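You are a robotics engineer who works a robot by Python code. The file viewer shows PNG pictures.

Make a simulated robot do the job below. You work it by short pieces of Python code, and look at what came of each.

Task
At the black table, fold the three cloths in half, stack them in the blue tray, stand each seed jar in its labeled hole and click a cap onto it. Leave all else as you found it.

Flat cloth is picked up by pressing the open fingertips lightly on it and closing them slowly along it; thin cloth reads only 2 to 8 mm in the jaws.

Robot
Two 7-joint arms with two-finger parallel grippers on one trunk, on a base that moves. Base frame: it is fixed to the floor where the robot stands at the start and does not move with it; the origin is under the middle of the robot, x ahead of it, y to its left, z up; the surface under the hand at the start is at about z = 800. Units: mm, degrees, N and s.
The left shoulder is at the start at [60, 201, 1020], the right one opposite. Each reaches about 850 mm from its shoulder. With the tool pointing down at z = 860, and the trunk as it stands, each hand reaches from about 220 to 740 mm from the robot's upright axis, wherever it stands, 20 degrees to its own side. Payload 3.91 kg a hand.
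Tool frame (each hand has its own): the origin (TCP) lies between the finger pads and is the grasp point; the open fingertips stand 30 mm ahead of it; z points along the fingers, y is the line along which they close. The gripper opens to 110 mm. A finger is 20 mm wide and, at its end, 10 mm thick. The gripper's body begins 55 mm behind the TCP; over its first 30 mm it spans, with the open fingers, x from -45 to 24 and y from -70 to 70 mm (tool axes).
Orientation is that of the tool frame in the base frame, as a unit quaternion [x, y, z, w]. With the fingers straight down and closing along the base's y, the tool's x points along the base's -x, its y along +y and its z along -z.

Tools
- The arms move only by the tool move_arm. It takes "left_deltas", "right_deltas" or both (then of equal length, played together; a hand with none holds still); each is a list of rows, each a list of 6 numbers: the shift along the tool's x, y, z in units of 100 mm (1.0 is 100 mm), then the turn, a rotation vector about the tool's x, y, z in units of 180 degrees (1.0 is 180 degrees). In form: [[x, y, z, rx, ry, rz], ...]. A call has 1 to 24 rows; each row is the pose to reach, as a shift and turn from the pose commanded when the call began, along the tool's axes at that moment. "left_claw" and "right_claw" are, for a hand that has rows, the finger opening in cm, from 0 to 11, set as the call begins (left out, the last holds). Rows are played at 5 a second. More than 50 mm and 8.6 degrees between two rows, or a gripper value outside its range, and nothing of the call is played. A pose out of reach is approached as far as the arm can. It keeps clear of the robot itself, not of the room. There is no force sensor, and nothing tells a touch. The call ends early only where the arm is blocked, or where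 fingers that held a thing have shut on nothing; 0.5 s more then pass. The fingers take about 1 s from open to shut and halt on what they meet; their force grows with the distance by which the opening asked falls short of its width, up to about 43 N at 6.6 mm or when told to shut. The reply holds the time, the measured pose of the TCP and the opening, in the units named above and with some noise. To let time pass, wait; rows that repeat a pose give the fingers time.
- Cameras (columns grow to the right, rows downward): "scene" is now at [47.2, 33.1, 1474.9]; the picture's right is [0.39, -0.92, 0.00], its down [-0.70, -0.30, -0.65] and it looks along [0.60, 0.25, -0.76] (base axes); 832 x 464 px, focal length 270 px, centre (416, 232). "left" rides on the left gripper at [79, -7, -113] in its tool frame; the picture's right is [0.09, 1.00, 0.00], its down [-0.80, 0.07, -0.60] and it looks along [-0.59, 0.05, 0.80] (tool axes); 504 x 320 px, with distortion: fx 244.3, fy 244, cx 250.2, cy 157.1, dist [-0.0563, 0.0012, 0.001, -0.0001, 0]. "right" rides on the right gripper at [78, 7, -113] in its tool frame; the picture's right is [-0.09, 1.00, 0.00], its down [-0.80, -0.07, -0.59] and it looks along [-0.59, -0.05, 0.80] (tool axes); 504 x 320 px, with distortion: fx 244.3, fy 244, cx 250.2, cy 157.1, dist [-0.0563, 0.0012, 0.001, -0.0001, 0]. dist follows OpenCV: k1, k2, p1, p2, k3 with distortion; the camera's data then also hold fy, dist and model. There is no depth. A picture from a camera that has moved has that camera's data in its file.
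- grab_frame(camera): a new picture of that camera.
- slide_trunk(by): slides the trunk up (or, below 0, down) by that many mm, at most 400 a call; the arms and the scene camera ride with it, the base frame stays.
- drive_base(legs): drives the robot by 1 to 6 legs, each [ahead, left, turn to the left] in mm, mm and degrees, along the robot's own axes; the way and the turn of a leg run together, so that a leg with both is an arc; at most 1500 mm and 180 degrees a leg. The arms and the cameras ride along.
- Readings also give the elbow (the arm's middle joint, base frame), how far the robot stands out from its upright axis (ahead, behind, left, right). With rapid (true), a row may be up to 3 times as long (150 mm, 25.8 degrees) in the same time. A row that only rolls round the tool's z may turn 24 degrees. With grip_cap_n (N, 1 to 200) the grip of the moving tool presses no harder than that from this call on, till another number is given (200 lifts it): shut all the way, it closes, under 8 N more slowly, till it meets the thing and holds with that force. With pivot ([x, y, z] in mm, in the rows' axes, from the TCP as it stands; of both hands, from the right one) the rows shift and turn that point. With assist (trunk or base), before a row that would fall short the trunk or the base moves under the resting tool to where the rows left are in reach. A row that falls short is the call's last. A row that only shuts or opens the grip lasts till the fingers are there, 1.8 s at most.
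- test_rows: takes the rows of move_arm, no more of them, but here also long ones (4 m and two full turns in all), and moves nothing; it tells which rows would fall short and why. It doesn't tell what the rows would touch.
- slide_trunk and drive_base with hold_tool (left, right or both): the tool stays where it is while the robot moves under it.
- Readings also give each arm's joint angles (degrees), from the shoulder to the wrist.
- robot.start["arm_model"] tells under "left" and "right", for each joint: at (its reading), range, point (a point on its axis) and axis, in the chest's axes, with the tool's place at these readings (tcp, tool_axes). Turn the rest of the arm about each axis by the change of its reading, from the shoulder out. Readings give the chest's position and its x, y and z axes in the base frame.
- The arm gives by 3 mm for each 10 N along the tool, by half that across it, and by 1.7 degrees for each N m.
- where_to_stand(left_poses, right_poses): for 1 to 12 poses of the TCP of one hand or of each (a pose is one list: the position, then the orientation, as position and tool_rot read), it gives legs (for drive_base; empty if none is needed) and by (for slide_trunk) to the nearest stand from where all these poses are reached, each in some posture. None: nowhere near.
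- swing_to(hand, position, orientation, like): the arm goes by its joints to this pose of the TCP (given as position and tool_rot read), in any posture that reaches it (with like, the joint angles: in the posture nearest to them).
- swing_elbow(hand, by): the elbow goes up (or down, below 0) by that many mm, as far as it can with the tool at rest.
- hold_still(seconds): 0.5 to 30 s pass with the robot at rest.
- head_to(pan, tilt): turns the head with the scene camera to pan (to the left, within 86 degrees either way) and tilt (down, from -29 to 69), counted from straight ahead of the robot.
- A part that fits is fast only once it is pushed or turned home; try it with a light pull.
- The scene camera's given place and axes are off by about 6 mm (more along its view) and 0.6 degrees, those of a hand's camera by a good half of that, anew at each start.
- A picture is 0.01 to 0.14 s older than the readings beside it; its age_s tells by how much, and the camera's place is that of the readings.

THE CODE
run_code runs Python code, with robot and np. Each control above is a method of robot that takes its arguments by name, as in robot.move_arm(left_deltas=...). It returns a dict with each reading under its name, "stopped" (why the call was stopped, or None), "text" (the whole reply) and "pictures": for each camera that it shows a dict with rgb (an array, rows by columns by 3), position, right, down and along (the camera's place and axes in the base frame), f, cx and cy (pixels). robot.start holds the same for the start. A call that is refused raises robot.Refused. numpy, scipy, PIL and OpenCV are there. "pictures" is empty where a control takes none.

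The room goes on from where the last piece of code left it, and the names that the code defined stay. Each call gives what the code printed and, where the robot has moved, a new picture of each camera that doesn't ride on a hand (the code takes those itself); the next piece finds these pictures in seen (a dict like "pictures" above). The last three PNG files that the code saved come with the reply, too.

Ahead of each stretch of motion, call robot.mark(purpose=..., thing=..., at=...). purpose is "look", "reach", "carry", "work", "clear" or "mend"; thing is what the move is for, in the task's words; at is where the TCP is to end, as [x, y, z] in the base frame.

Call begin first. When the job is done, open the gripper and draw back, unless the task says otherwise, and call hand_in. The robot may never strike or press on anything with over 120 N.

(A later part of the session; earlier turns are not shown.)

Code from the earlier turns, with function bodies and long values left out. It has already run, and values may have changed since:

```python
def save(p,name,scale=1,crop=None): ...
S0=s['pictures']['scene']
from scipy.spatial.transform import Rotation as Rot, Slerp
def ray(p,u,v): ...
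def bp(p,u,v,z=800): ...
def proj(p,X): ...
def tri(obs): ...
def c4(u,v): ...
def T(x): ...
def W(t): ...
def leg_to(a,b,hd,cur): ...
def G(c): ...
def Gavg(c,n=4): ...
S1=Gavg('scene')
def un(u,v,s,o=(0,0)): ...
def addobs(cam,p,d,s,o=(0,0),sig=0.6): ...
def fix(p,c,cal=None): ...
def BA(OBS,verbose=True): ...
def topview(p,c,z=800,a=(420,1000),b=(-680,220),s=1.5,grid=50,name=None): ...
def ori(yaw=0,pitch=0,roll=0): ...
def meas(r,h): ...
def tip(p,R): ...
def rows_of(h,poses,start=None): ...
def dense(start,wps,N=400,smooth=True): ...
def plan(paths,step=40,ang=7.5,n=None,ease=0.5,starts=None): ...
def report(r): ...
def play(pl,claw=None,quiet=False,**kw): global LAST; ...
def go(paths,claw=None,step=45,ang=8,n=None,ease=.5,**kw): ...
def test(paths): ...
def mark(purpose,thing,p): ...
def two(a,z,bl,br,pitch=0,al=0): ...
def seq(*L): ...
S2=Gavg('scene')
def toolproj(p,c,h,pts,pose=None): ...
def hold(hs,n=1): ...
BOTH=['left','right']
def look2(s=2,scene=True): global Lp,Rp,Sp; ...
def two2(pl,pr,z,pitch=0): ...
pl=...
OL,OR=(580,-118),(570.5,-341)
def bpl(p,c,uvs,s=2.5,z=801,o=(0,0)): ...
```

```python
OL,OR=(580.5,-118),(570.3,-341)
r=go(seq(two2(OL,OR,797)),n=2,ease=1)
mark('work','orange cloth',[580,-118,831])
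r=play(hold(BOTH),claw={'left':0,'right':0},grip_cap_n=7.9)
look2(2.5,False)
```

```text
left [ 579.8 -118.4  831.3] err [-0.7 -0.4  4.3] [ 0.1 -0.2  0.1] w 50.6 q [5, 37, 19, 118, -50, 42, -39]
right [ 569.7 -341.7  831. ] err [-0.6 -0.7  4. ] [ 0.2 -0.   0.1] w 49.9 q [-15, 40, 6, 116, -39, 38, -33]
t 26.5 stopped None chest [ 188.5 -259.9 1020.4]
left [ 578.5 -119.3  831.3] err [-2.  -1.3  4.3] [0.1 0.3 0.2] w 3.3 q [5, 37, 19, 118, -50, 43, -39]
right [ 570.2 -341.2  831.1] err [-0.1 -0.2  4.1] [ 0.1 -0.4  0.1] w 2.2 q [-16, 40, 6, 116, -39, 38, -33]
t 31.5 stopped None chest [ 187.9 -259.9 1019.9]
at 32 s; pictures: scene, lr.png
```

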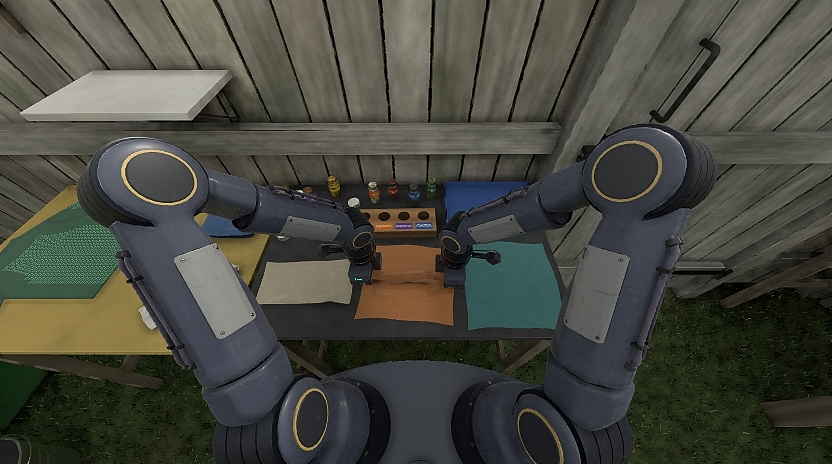

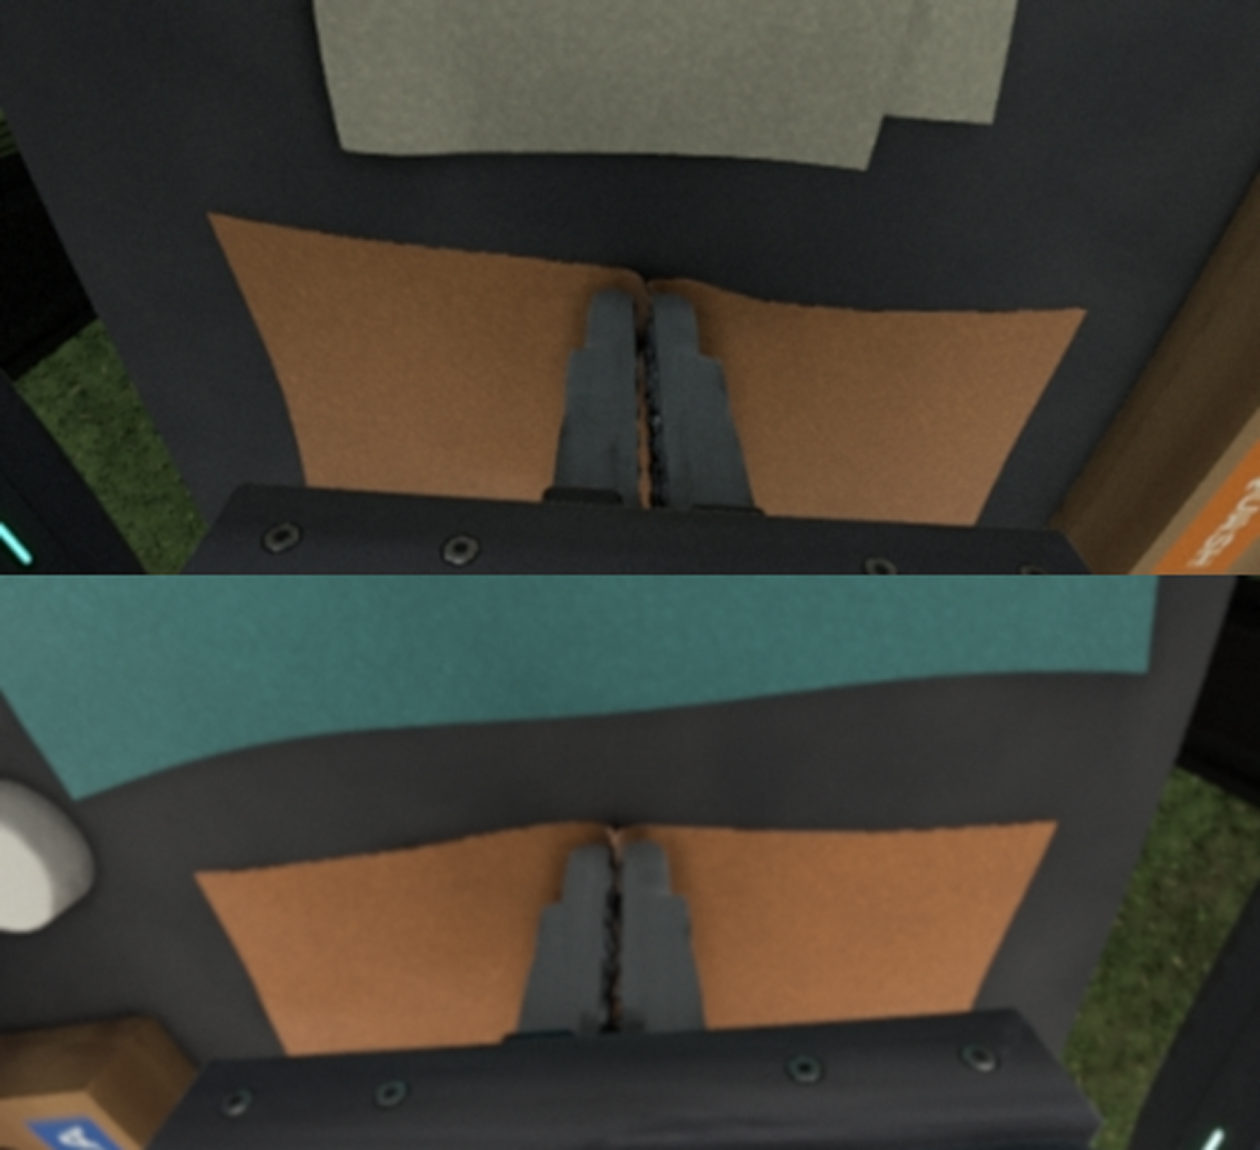

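```python
a=bpl(Lp,'left',[(207,212),(1087,310)]);b=bpl(Rp,'right',[(1057,822-575),(195,872-575)])
print(a,b,[x[0]-578.5 for x in a],[x[0]-570.2 for x in b])
save(np.hstack([Lp['rgb'][90:160,225:295],Rp['rgb'][80:150,210:280]]),'z.png',9)
```

```text
[array([472.5, -93.7]), array([ 698.3, -109. ])] [array([ 457. , -342.5]), array([ 686.1, -358.5])] [np.float64(-105.98970520385859), np.float64(119.77249303433564)] [np.float64(-113.1641830209906), np.float64(115.90283161189018)]
at 32 s; pictures: z.png
```

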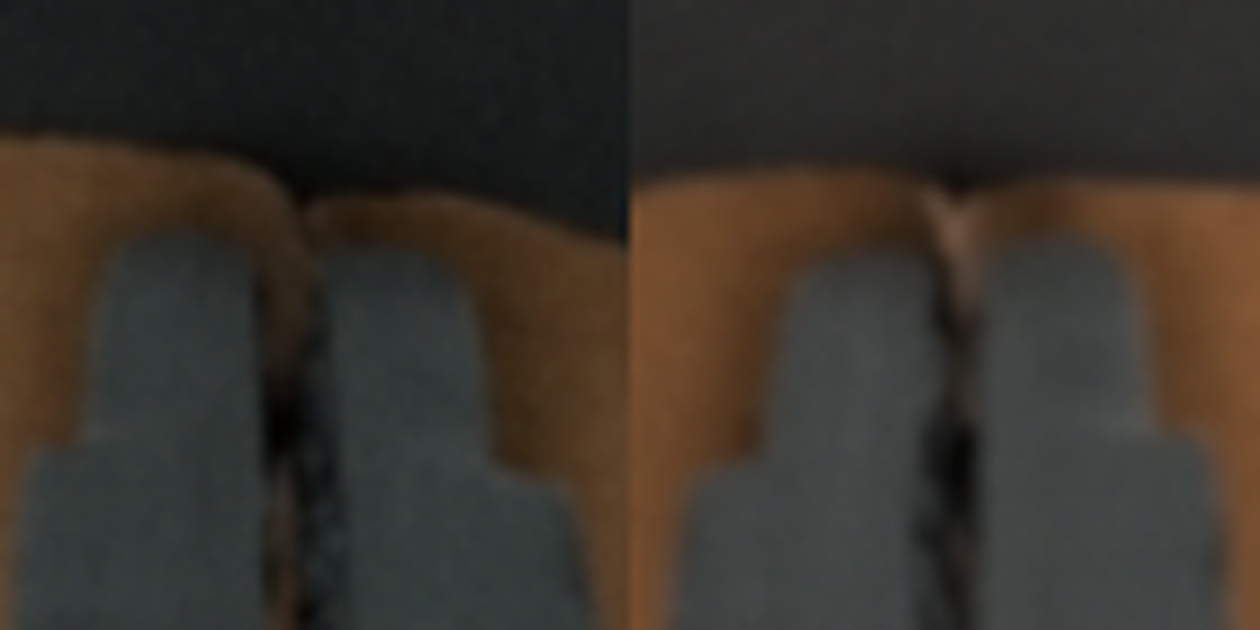

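```python
def sh(P,da,db=0): return (P[0]+da,P[1]+db)
def st(PL,PR,a,z,pitch=0,straight=0,db=0):
    m=(PL[0]+PR[0])/2; f=1-straight
    return two2((a+(PL[0]-m)*f,PL[1]+db),(a+(PR[0]-m)*f,PR[1]+db),z,pitch)
mark('work','orange cloth',[537,-118,841])
r=go(seq(st(OL,OR,575.4,803),st(OL,OR,585,862,0,.2),st(OL,OR,635,924,4,.6),st(OL,OR,692,936,8,1)),claw={'left':0,'right':0},grip_cap_n=200,step=26,ease=.8)
L5,R5,S5=G('left'),G('right'),G('scene')
if min(r['left_grip_width'],r['right_grip_width'])>1.2 and not r['stopped']:
    r=go(seq(st(OL,OR,662,927,11,1),st(OL,OR,630,908,14,1),st(OL,OR,590,862,19,1),st(OL,OR,547,813,24,1)),step=20,ease=.7)
look2(2.5,False); save(np.vstack([L5['rgb'][:230],R5['rgb'][:230]]),'lr0.png',2)
```

```text
left [ 687.1 -118.7  967. ] err [-0.7 -0.7  1.3] [-0.2  0.  -0.2] w 2.2 q [5, 31, 27, 95, -41, 62, -51]
right [ 687.1 -341.2  966.3] err [-0.7 -0.2  0.6] [-0.1 -0.1 -0. ] w 2.0 q [-14, 34, 12, 92, -33, 60, -50]
t 34.4 stopped None chest [ 189.4 -259.9 1020.5]
left [ 534.4 -118.4  841.2] err [-0.4 -0.4  0.8] [-0.1  0.2  0.1] w 2.2 q [-5, 29, 12, 142, -109, 32, 27]
right [ 534.2 -341.   841.4] err [-0.6  0.   1. ] [0.  0.2 0.2] w 2.0 q [-38, 35, -9, 138, -101, 24, 36]
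t 37.8 stopped None chest [ 188.6 -259.9 1020. ]
at 38 s; pictures: scene, lr.png, lr0.png
```

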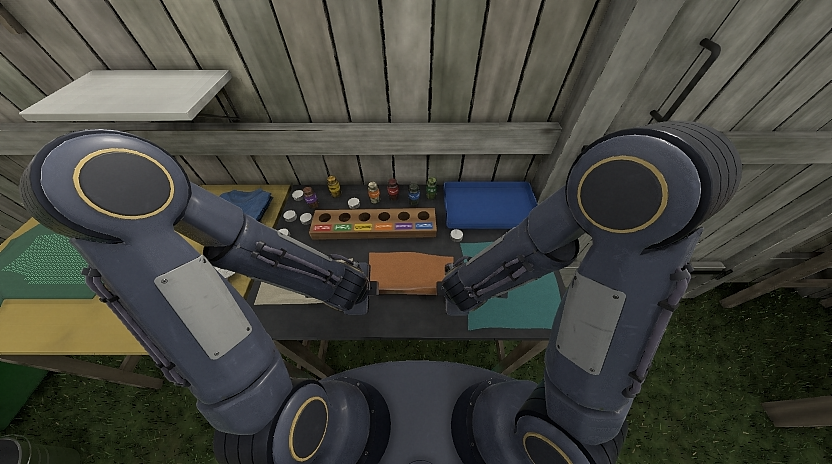

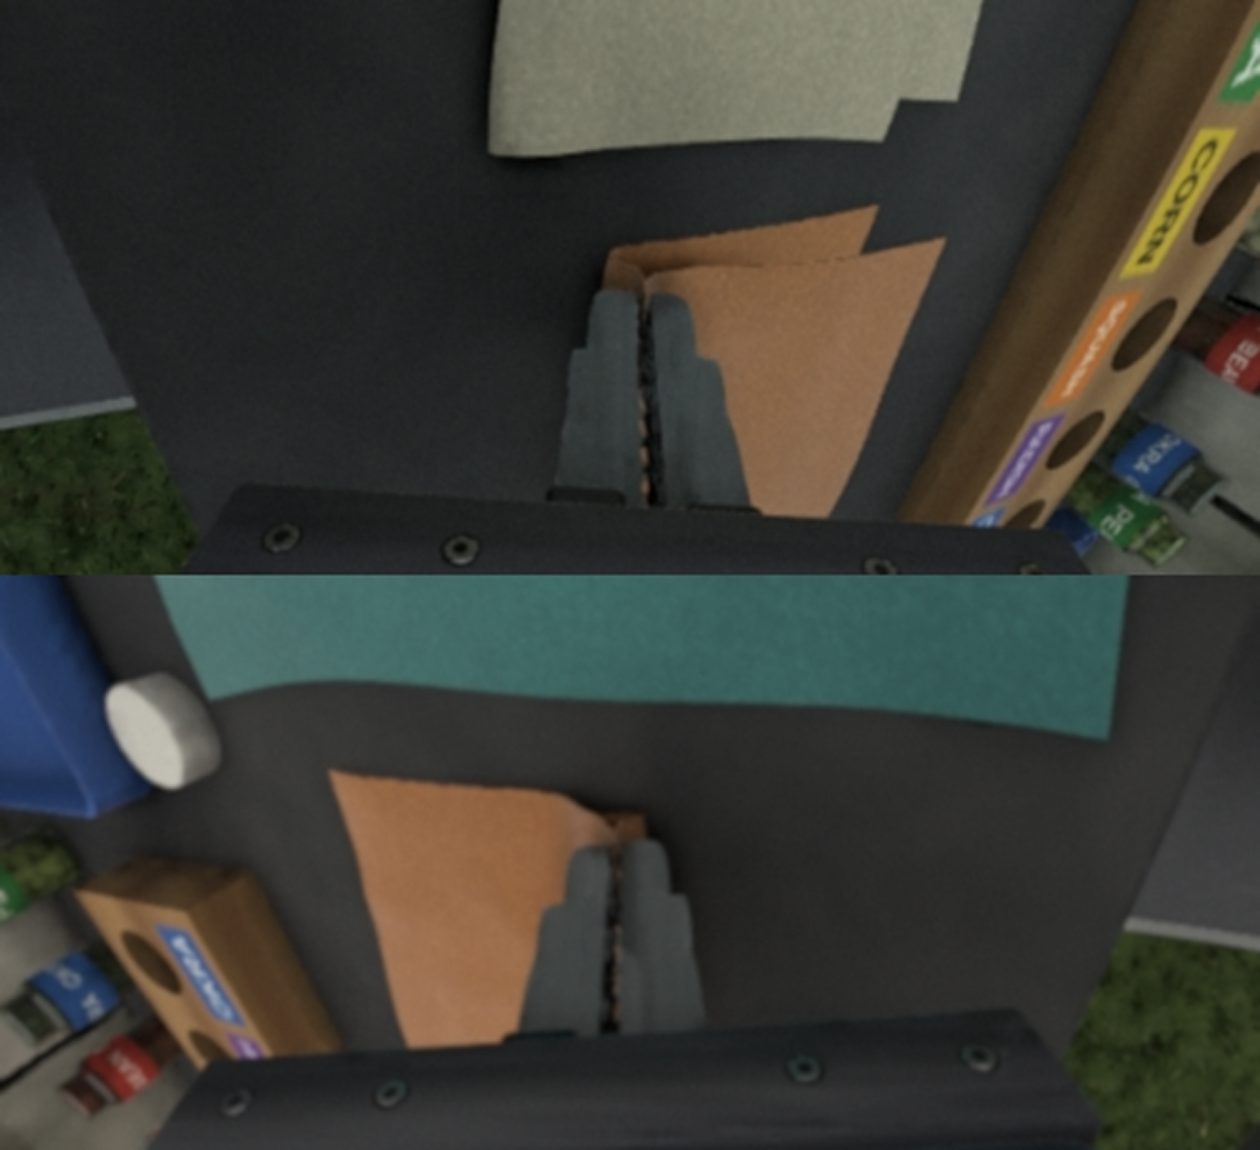

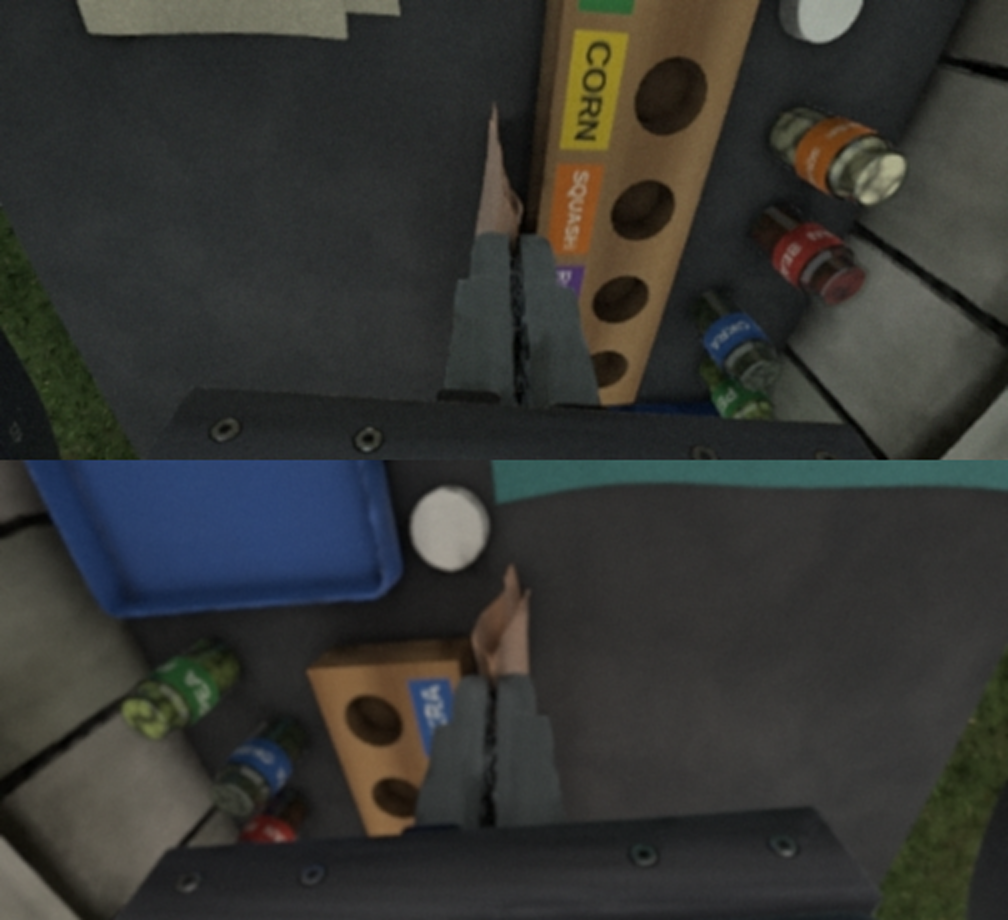

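```python
print('orange left corners',bpl(Lp,'left',[(879,205),(946,238)],z=802),bpl(Rp,'right',[(328,769-575)],z=802))
r=go(seq(st(OL,OR,532,813,21,1)),n=3)
look2(2.5,False)
```

```text
orange left corners [array([633.1, -96. ]), array([ 671.1, -109.7])] [array([ 658.4, -360.1])]
left [ 521.  -118.5  842.1] err [-0.2 -0.5  1.1] [-0.1 -0.1  0. ] w 2.2 q [-6, 28, 12, 143, -103, 30, 23]
right [ 520.7 -341.   841.3] err [-0.5 -0.   0.3] [ 0.  -0.   0.1] w 2.0 q [-39, 34, -9, 138, -93, 22, 29]
t 38.6 stopped None chest [ 188.5 -259.8 1020. ]
at 39 s; pictures: scene, lr.png
```

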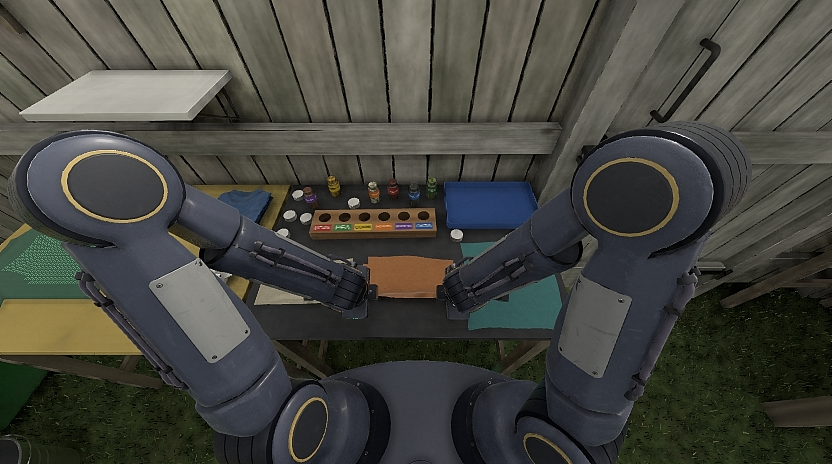

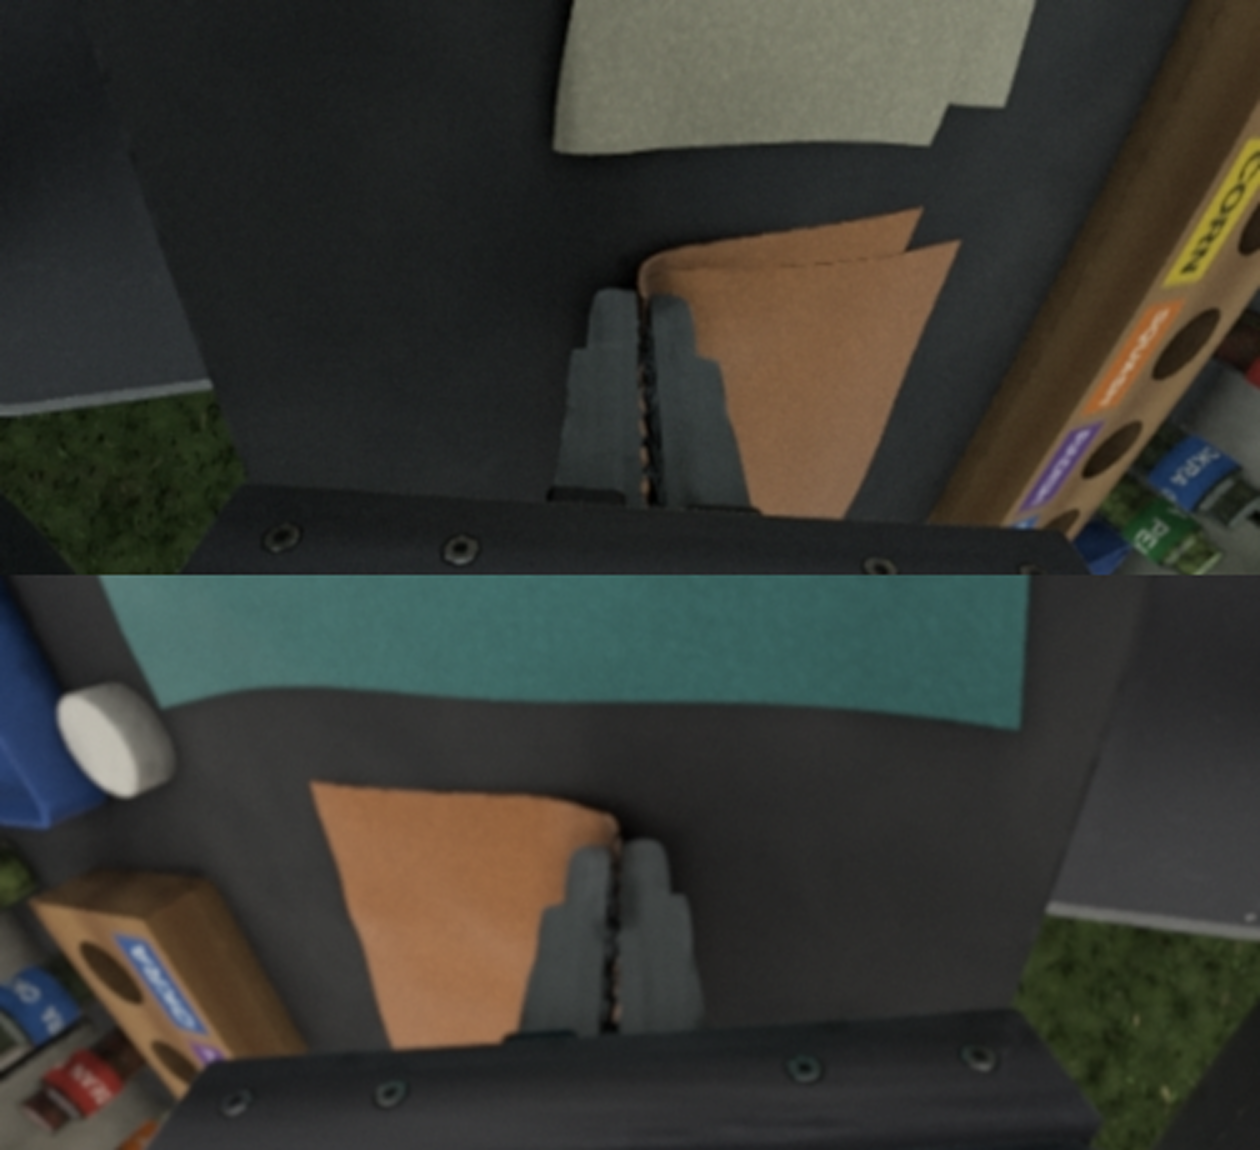

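```python
mark('clear','orange cloth',[525,-118,885])
pl=seq(st(OL,OR,531,815,21,1),st(OL,OR,529,819,21,1),st(OL,OR,527,826,20,1),st(OL,OR,526,838,18,1),st(OL,OR,528,856,15,1,-3))
r=play(pl,claw={'left':45,'right':45},quiet=True)
TL,TR=(576.8,-397),(575.3,-620)
mark('reach','teal cloth',[577,-397,831])
r=go(seq(two2((555,-260),(555,-483),870,7),two2(TL,TR,835),two2(TL,TR,810)),ease=.6)
look2(2.5)
```

```text
left [ 576.1 -397.3  840.4] err [-0.7 -0.3  0.4] [ 0.2 -0.1  0.1] w 45.3 q [-29, 63, 24, 87, -44, 57, -14]
right [ 574.6 -620.3  840. ] err [-0.7 -0.3  0. ] [ 0.2 -0.3  0.1] w 44.4 q [20, 25, -4, 112, -28, 38, -92]
t 43.9 stopped None chest [ 189.1 -261.4 1020. ]
at 44 s; pictures: scene, lr.png, s.png
```

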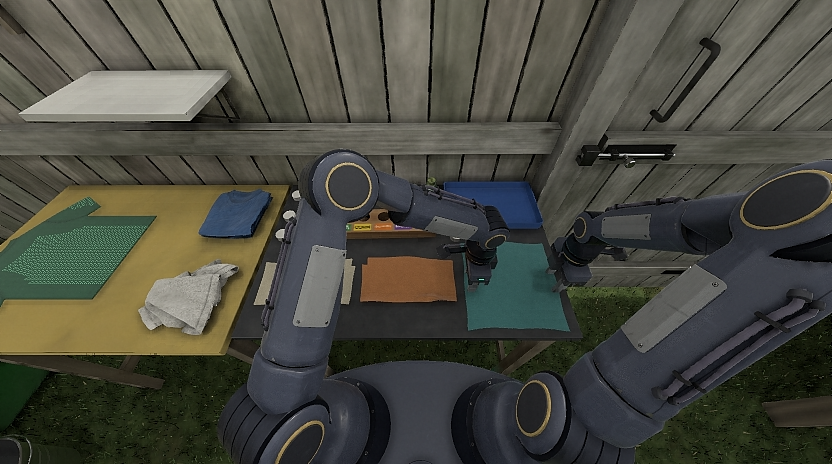

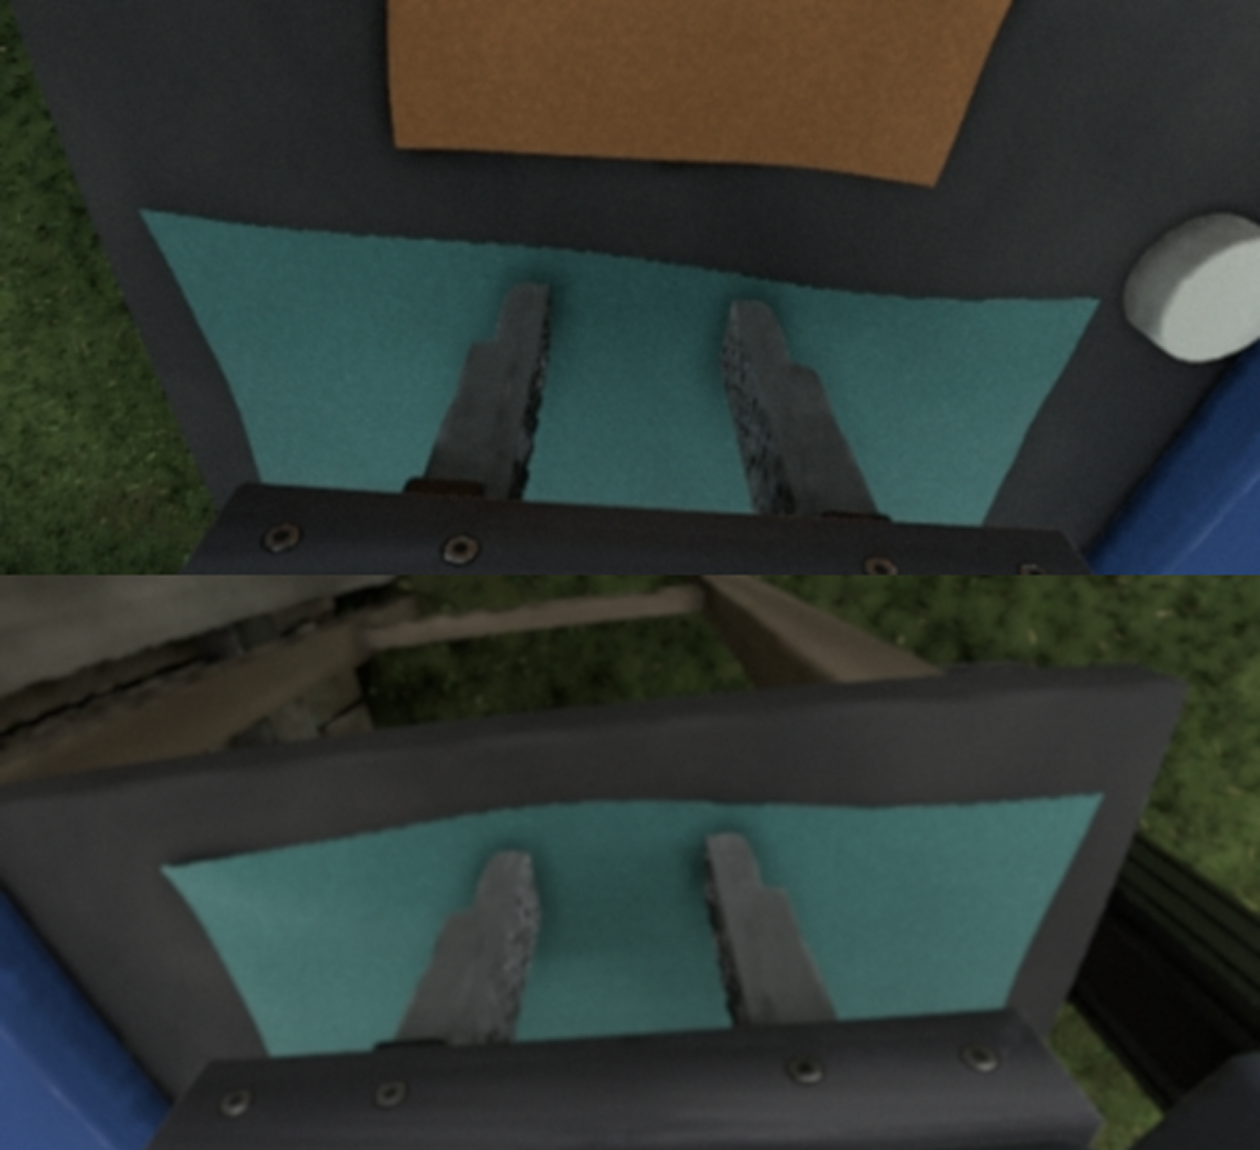

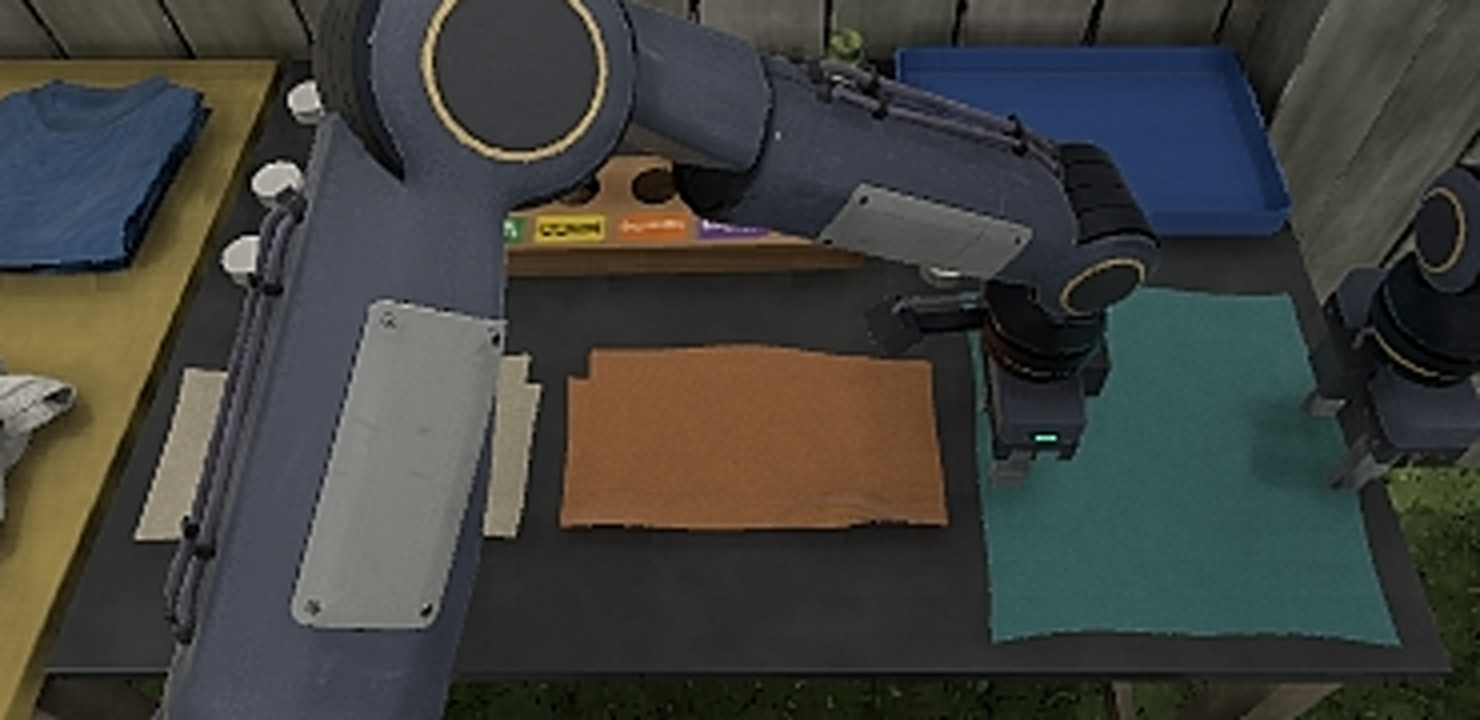

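```python
L6,R6,S6=Lp,Rp,Sp
a=bpl(Lp,'left',[(138,208),(1101,299)]);b=bpl(Rp,'right',[(1103,794-575),(161,867-575)])
print(a,b,(a[0][0]+a[1][0])/2,(b[0][0]+b[1][0])/2)
print('orange right end',bpl(Lp,'left',[(395,148),(934,186)],z=802))
topview(Sp,'scene',z=823,a=(740,990),b=(-680,-320),s=3,name='top.png',grid=25)
topview(R5,'right',z=823,a=(700,990),b=(-460,-260),s=3,name='top2.png',grid=25)
save(Sp,'s.png',10,(435,172,555,240))
```

```text
[array([ 445.2, -379. ]), array([ 707.3, -383.6])] [array([ 444.5, -628.6]), array([ 708.1, -632.1])] 576.2508049032243 576.3238621410007
orange right end [array([ 515. , -359.7]), array([ 645.9, -357.5])]
at 44 s; pictures: top.png, top2.png, s.png
```

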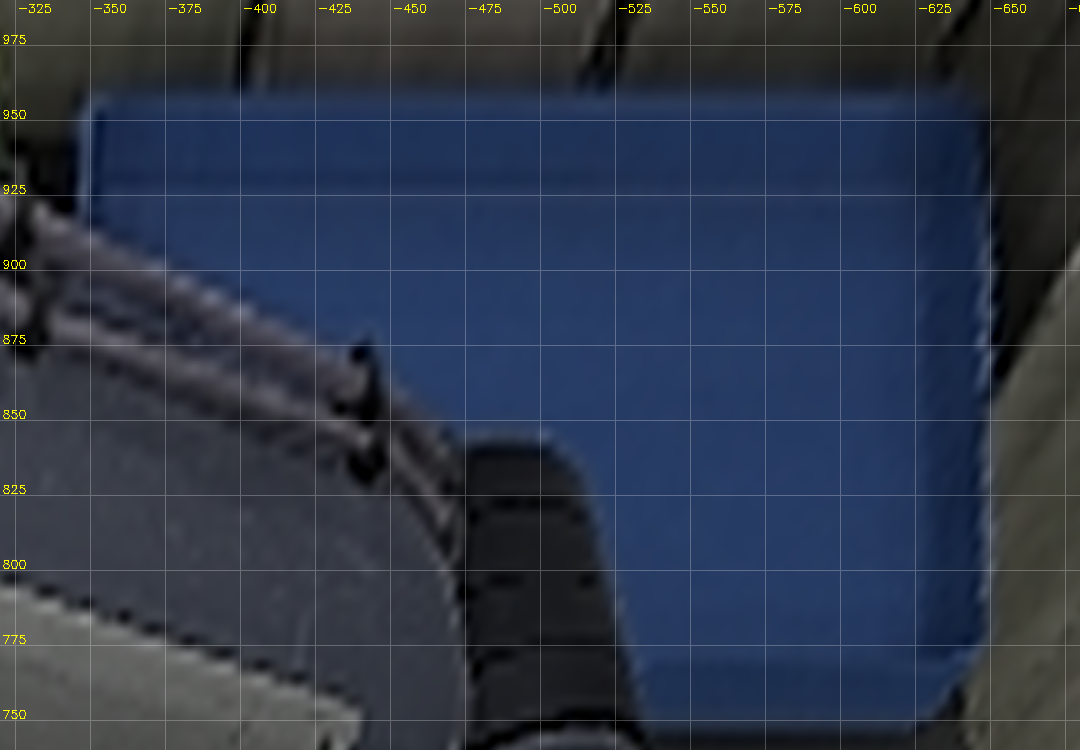

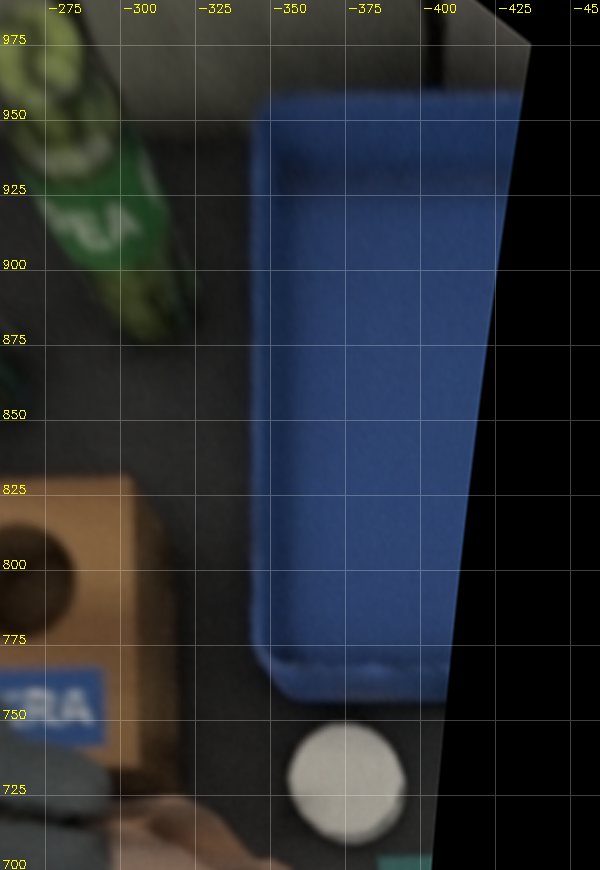

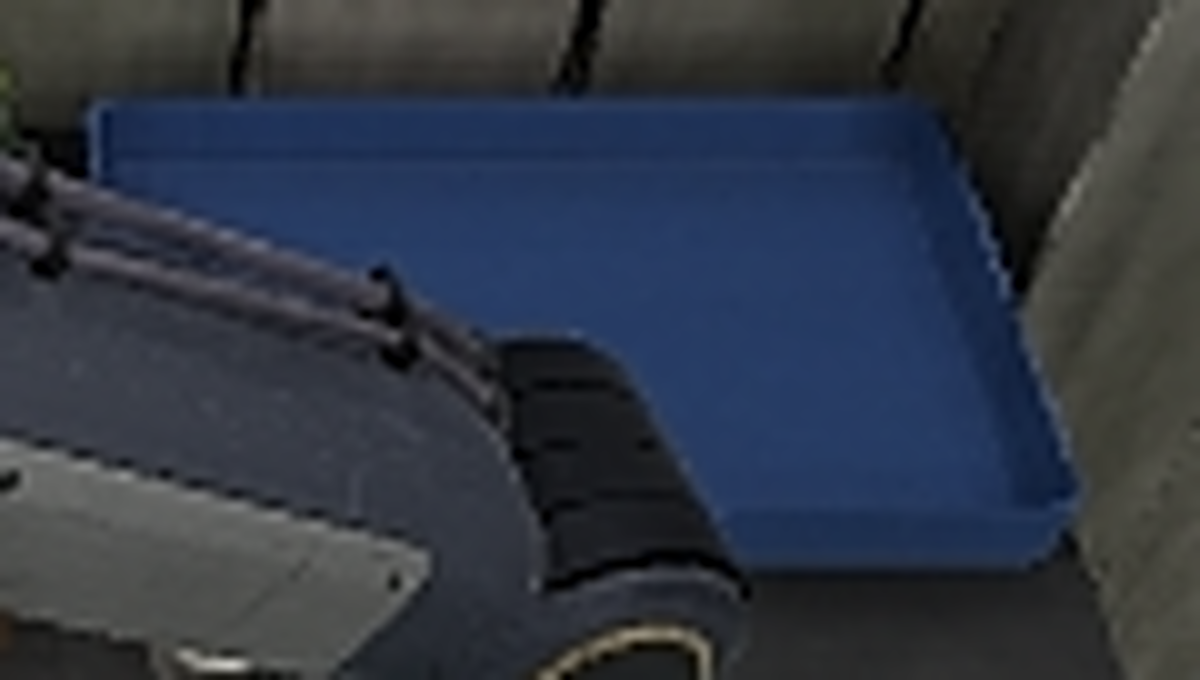

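```python
save(np.vstack([S0['rgb'][95:185,400:640],S2['rgb'][110:200,340:580]]),'z.png',6)
for nm,p,u,rng in [('S0',S0,530,(100,175)),('S2',S2,520,(112,190)),('S1',S1,300,(112,190)),('S0',S0,430,(100,175))]:
    col=p['rgb'][rng[0]:rng[1],u-6:u+7].astype(float).mean((1,2))
    print(nm,[(rng[0]+i,int(c)) for i,c in enumerate(col)])
```

```text
S0 [(100, 71), (101, 69), (102, 70), (103, 67), (104, 65), (105, 63), (106, 57), (107, 56), (108, 53), (109, 42), (110, 89), (111, 80), (112, 89), (113, 94), (114, 77), (115, 149), (116, 101), (117, 88), (118, 93), (119, 96), (120, 92), (121, 96), (122, 101), (123, 96), (124, 88), (125, 93), (126, 102), (127, 101), (128, 108), (129, 105), (130, 102), (131, 96), (132, 95), (133, 80), (134, 87), (135, 102), (136, 109), (137, 128), (138, 31), (139, 46), (140, 47), (141, 49), (142, 52), (143, 56), (144, 55), (145, 63), (146, 66), (147, 62), (148, 63), (149, 66), (150, 66), (151, 68), (152, 71), (153, 70), (154, 70), (155, 68), (156, 72), (157, 72), (158, 71), (159, 67), (160, 64), (161, 65), (162, 43), (163, 42), (164, 53), (165, 61), (166, 58), (167, 59), (168, 56), (169, 53), (170, 49), (171, 86), (172, 77), (173, 62), (174, 53)]
S2 [(112, 88), (113, 87), (114, 84), (115, 79), (116, 74), (117, 70), (118, 64), (119, 63), (120, 58), (121, 53), (122, 66), (123, 89), (124, 86), (125, 98), (126, 91), (127, 96), (128, 108), (129, 92), (130, 91), (131, 94), (132, 96), (133, 93), (134, 95), (135, 87), (136, 93), (137, 90), (138, 99), (139, 89), (140, 90), (141, 89), (142, 95), (143, 100), (144, 93), (145, 100), (146, 103), (147, 102), (148, 97), (149, 108), (150, 115), (151, 104), (152, 109), (153, 114), (154, 27), (155, 44), (156, 47), (157, 48), (158, 49), (159, 55), (160, 59), (161, 61), (162, 62), (163, 62), (164, 62), (165, 61), (166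, 60), (167, 57), (168, 56), (169, 54), (170, 55), (171, 55), (172, 56), (173, 52), (174, 49), (175, 41), (176, 35), (177, 34), (178, 28), (179, 27), (180, 22), (181, 31), (182, 54), (183, 48), (184, 46), (185, 46), (186, 47), (187, 44), (188, 48), (189, 50)]
S1 [(112, 75), (113, 72), (114, 73), (115, 69), (116, 66), (117, 62), (118, 58), (119, 52), (120, 50), (121, 44), (122, 47), (123, 98), (124, 86), (125, 84), (126, 85), (127, 94), (128, 111), (129, 103), (130, 16), (131, 108), (132, 85), (133, 88), (134, 88), (135, 87), (136, 88), (137, 88), (138, 90), (139, 88), (140, 79), (141, 69), (142, 80), (143, 93), (144, 94), (145, 98), (146, 89), (147, 95), (148, 97), (149, 92), (150, 95), (151, 91), (152, 75), (153, 93), (154, 103), (155, 49), (156, 61), (157, 64), (158, 63), (159, 65), (160, 68), (161, 69), (162, 70), (163, 70), (164, 67), (165, 69), (166, 69), (167, 68), (168, 68), (169, 63), (170, 62), (171, 61), (172, 60), (173, 59), (174, 63), (175, 63), (176, 62), (177, 58), (178, 58), (179, 53), (180, 49), (181, 42), (182, 36), (183, 35), (184, 31), (185, 19), (186, 22), (187, 30), (188, 30), (189, 27)]
S0 [(100, 84), (101, 85), (102, 86), (103, 82), (104, 80), (105, 76), (106, 67), (107, 65), (108, 59), (109, 61), (110, 111), (111, 85), (112, 94), (113, 98), (114, 103), (115, 173), (116, 89), (117, 98), (118, 101), (119, 99), (120, 87), (121, 91), (122, 101), (123, 105), (124, 95), (125, 88), (126, 89), (127, 92), (128, 91), (129, 89), (130, 89), (131, 87), (132, 92), (133, 85), (134, 91), (135, 94), (136, 85), (137, 104), (138, 50), (139, 47), (140, 55), (141, 57), (142, 57), (143, 69), (144, 72), (145, 73), (146, 74), (147, 73), (148, 73), (149, 73), (150, 75), (151, 75), (152, 74), (153, 74), (154, 75), (155, 73), (156, 72), (157, 71), (158, 74), (159, 73), (160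, 70), (161, 66), (162, 64), (163, 59), (164, 50), (165, 50), (166, 45), (167, 45), (168, 25), (169, 27), (170, 30), (171, 30), (172, 29), (173, 31), (174, 33)]
at 44 s; pictures: z.png
```

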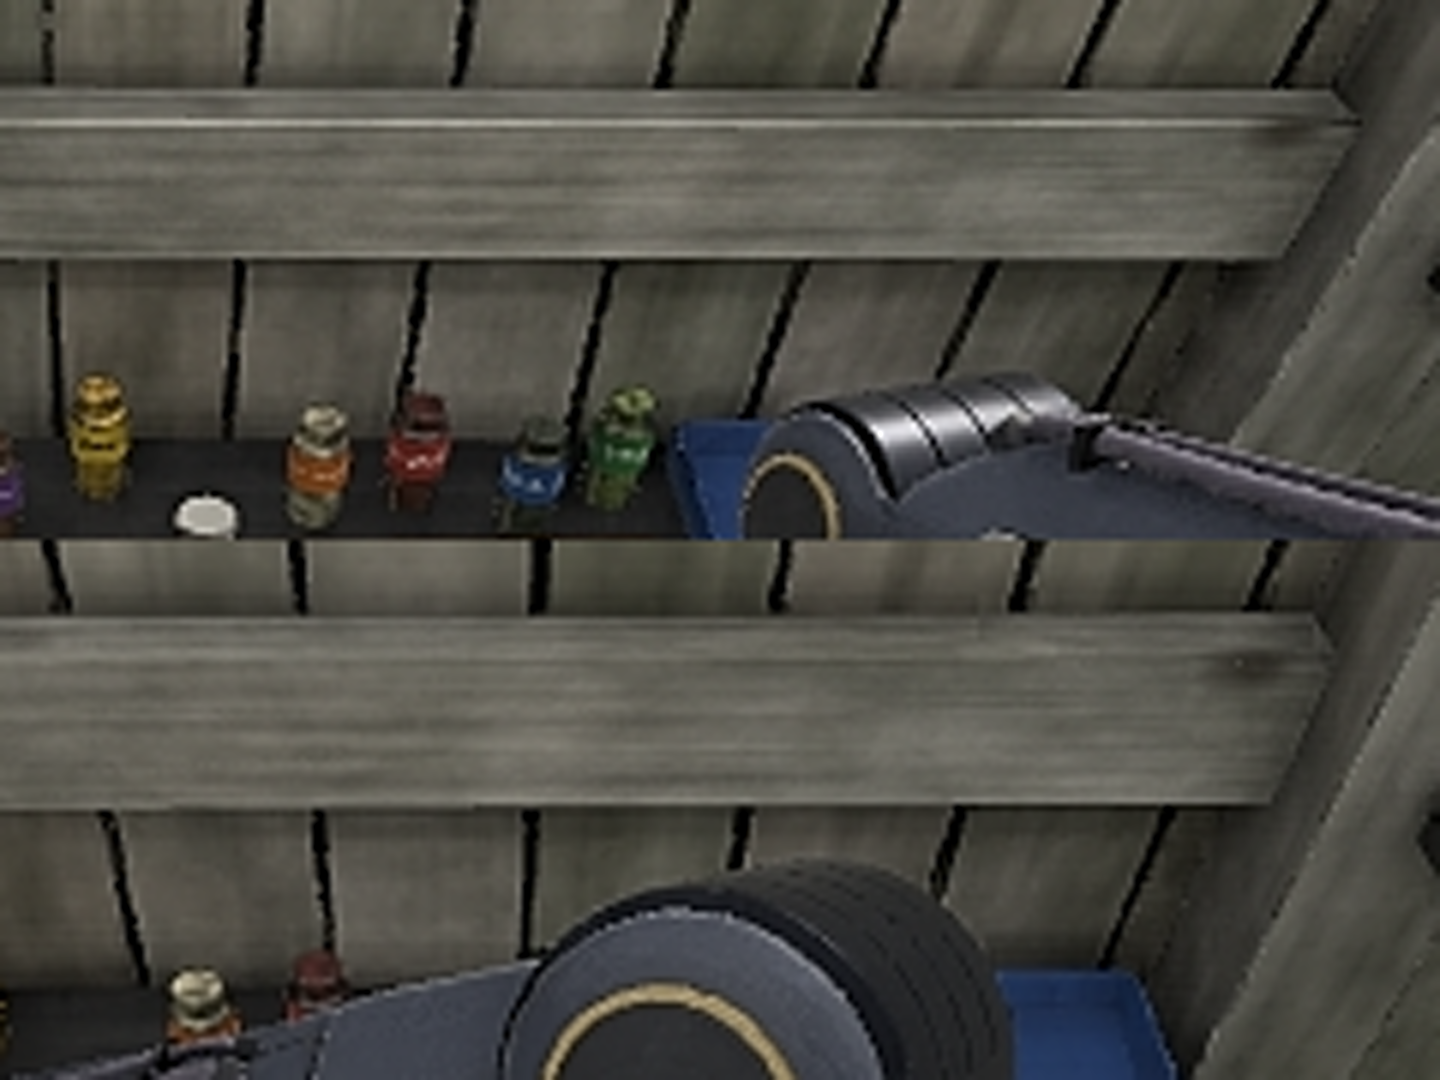

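```python
fS0=fix(S0,'scene');fS2=fix(S2,'scene')
for a,b in [((1277,260),(1270,804)),((1360,123),(1333,657)),((1330,90),(1312,615))]:
    X,e=tri([(fS0,*un(*a,6,(400,95))),(fS2,*un(b[0],b[1]-540,6,(340,110)))]); print(T(X),e)
print(T(bp(fS2,460,184.5,800)))
```

```text
[ 936.6 -668.4  958. ] [array([-0., -0.]), array([0., 0.])]
[ 926.8 -659.9 1047. ] [array([-0.1, -0.2]), array([0.1, 0.2])]
[ 965.  -662.2 1046.5] [array([-0., -0.]), array([0., 0.])]
[ 968.4 -408.3  800. ]
at 44 s; pictures: none, as the robot has not moved
```

```python
TL,TR=(577,-397),(577,-620)
r=go(seq(two2(TL,TR,797)),n=2,ease=1)
mark('work','teal cloth',[577,-397,831])
r=play(hold(BOTH),claw={'left':0,'right':0},grip_cap_n=7.9)
look2(2.5,False)
def corners(p,c,hue,z=802,**kw):
    return topview(p,c,z=z,**kw)
```

```text
left [ 576.6 -397.9  831.3] err [-0.4 -0.9  4.3] [ 0.1 -0.1 -0.3] w 45.3 q [-29, 64, 23, 87, -44, 56, -14]
right [ 576.1 -620.8  831.1] err [-0.9 -0.8  4.1] [ 0.2 -0.  -0.1] w 44.7 q [20, 27, -4, 112, -28, 37, -92]
t 44.7 stopped None chest [ 188.2 -260.9 1020.5]
left [ 578.  -398.2  831.4] err [ 1.  -1.2  4.4] [ 0.  -0.4  0.1] w 2.2 q [-29, 64, 24, 87, -45, 56, -13]
right [ 577.2 -620.5  831. ] err [ 0.2 -0.5  4. ] [-0.2  0.  -0.1] w 2.2 q [20, 26, -4, 112, -28, 37, -91]
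t 49.5 stopped None chest [ 188.5 -260.9 1019.5]
at 50 s; pictures: scene, lr.png
```

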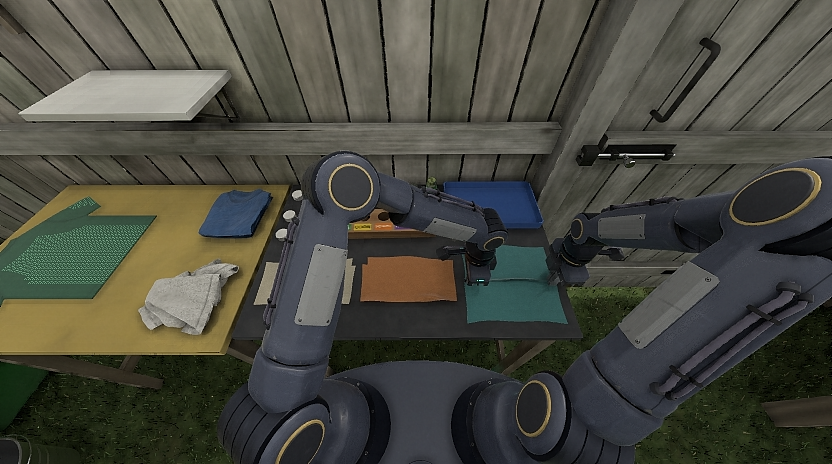

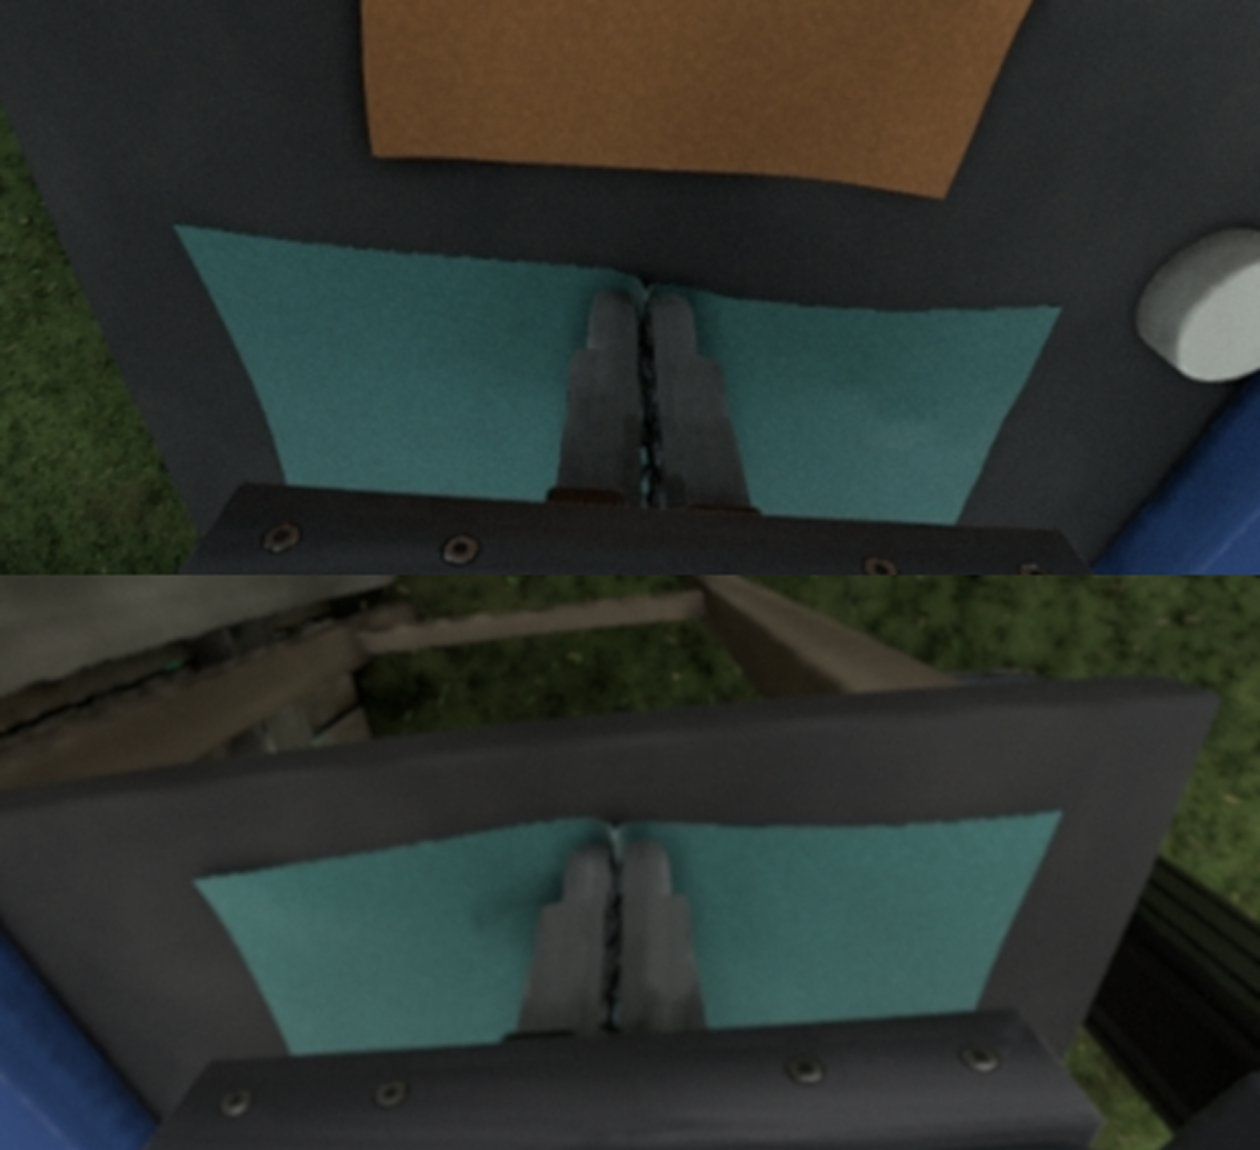

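```python
a=bpl(Lp,'left',[(174,225),(1061,308)]);b=bpl(Rp,'right',[(1062,811-575),(194,881-575)])
print([x[0]-578 for x in a],[x[0]-577.2 for x in b])
up=[st(TL,TR,577,803),st(TL,TR,585,865),st(TL,TR,630,935,10,0,3),st(TL,TR,730,956,25,0,8),st(TL,TR,830,950,42,0,11)]
dn=[st(TL,TR,890,934,52,0,11),st(TL,TR,930,921,55,0,11),st(TL,TR,915,908,52,0,11),st(TL,TR,860,862,36,0,11),st(TL,TR,805,816,20,0,11),st(TL,TR,800,860,20,0,11)]
rr=robot.test_rows(**{h+'_deltas':rows_of(h,seq(*(up+dn))[h]) for h in BOTH}); print(rr['text'])
if 'every row' in rr['text']:
    mark('work','teal cloth',[625,-394,965])
    pl=plan(seq(*up),step=30,ang=7,ease=.7)
    r=play({h:pl[h] for h in pl},claw={'left':0,'right':0},grip_cap_n=200)
    look2(2.5)
```

```text
[np.float64(-115.06926532283751), np.float64(113.297664569924)] [np.float64(-114.04732370682655), np.float64(117.51257935087096)]
every row is in reach
left [ 809.3 -386.8  973.1] err [-0.7 -0.8  0.8] [-0.1  0.1  0.1] w 1.8 q [-33, 60, 11, 66, -70, 51, -14]
right [ 809.8 -609.9  972.8] err [-0.1 -0.9  0.5] [0.3 0.1 0.2] w 2.0 q [16, 28, 4, 90, -22, 18, -93]
t 53.5 stopped None chest [ 189.5 -261.4 1019.6]
at 54 s; pictures: scene, lr.png, s.png
```

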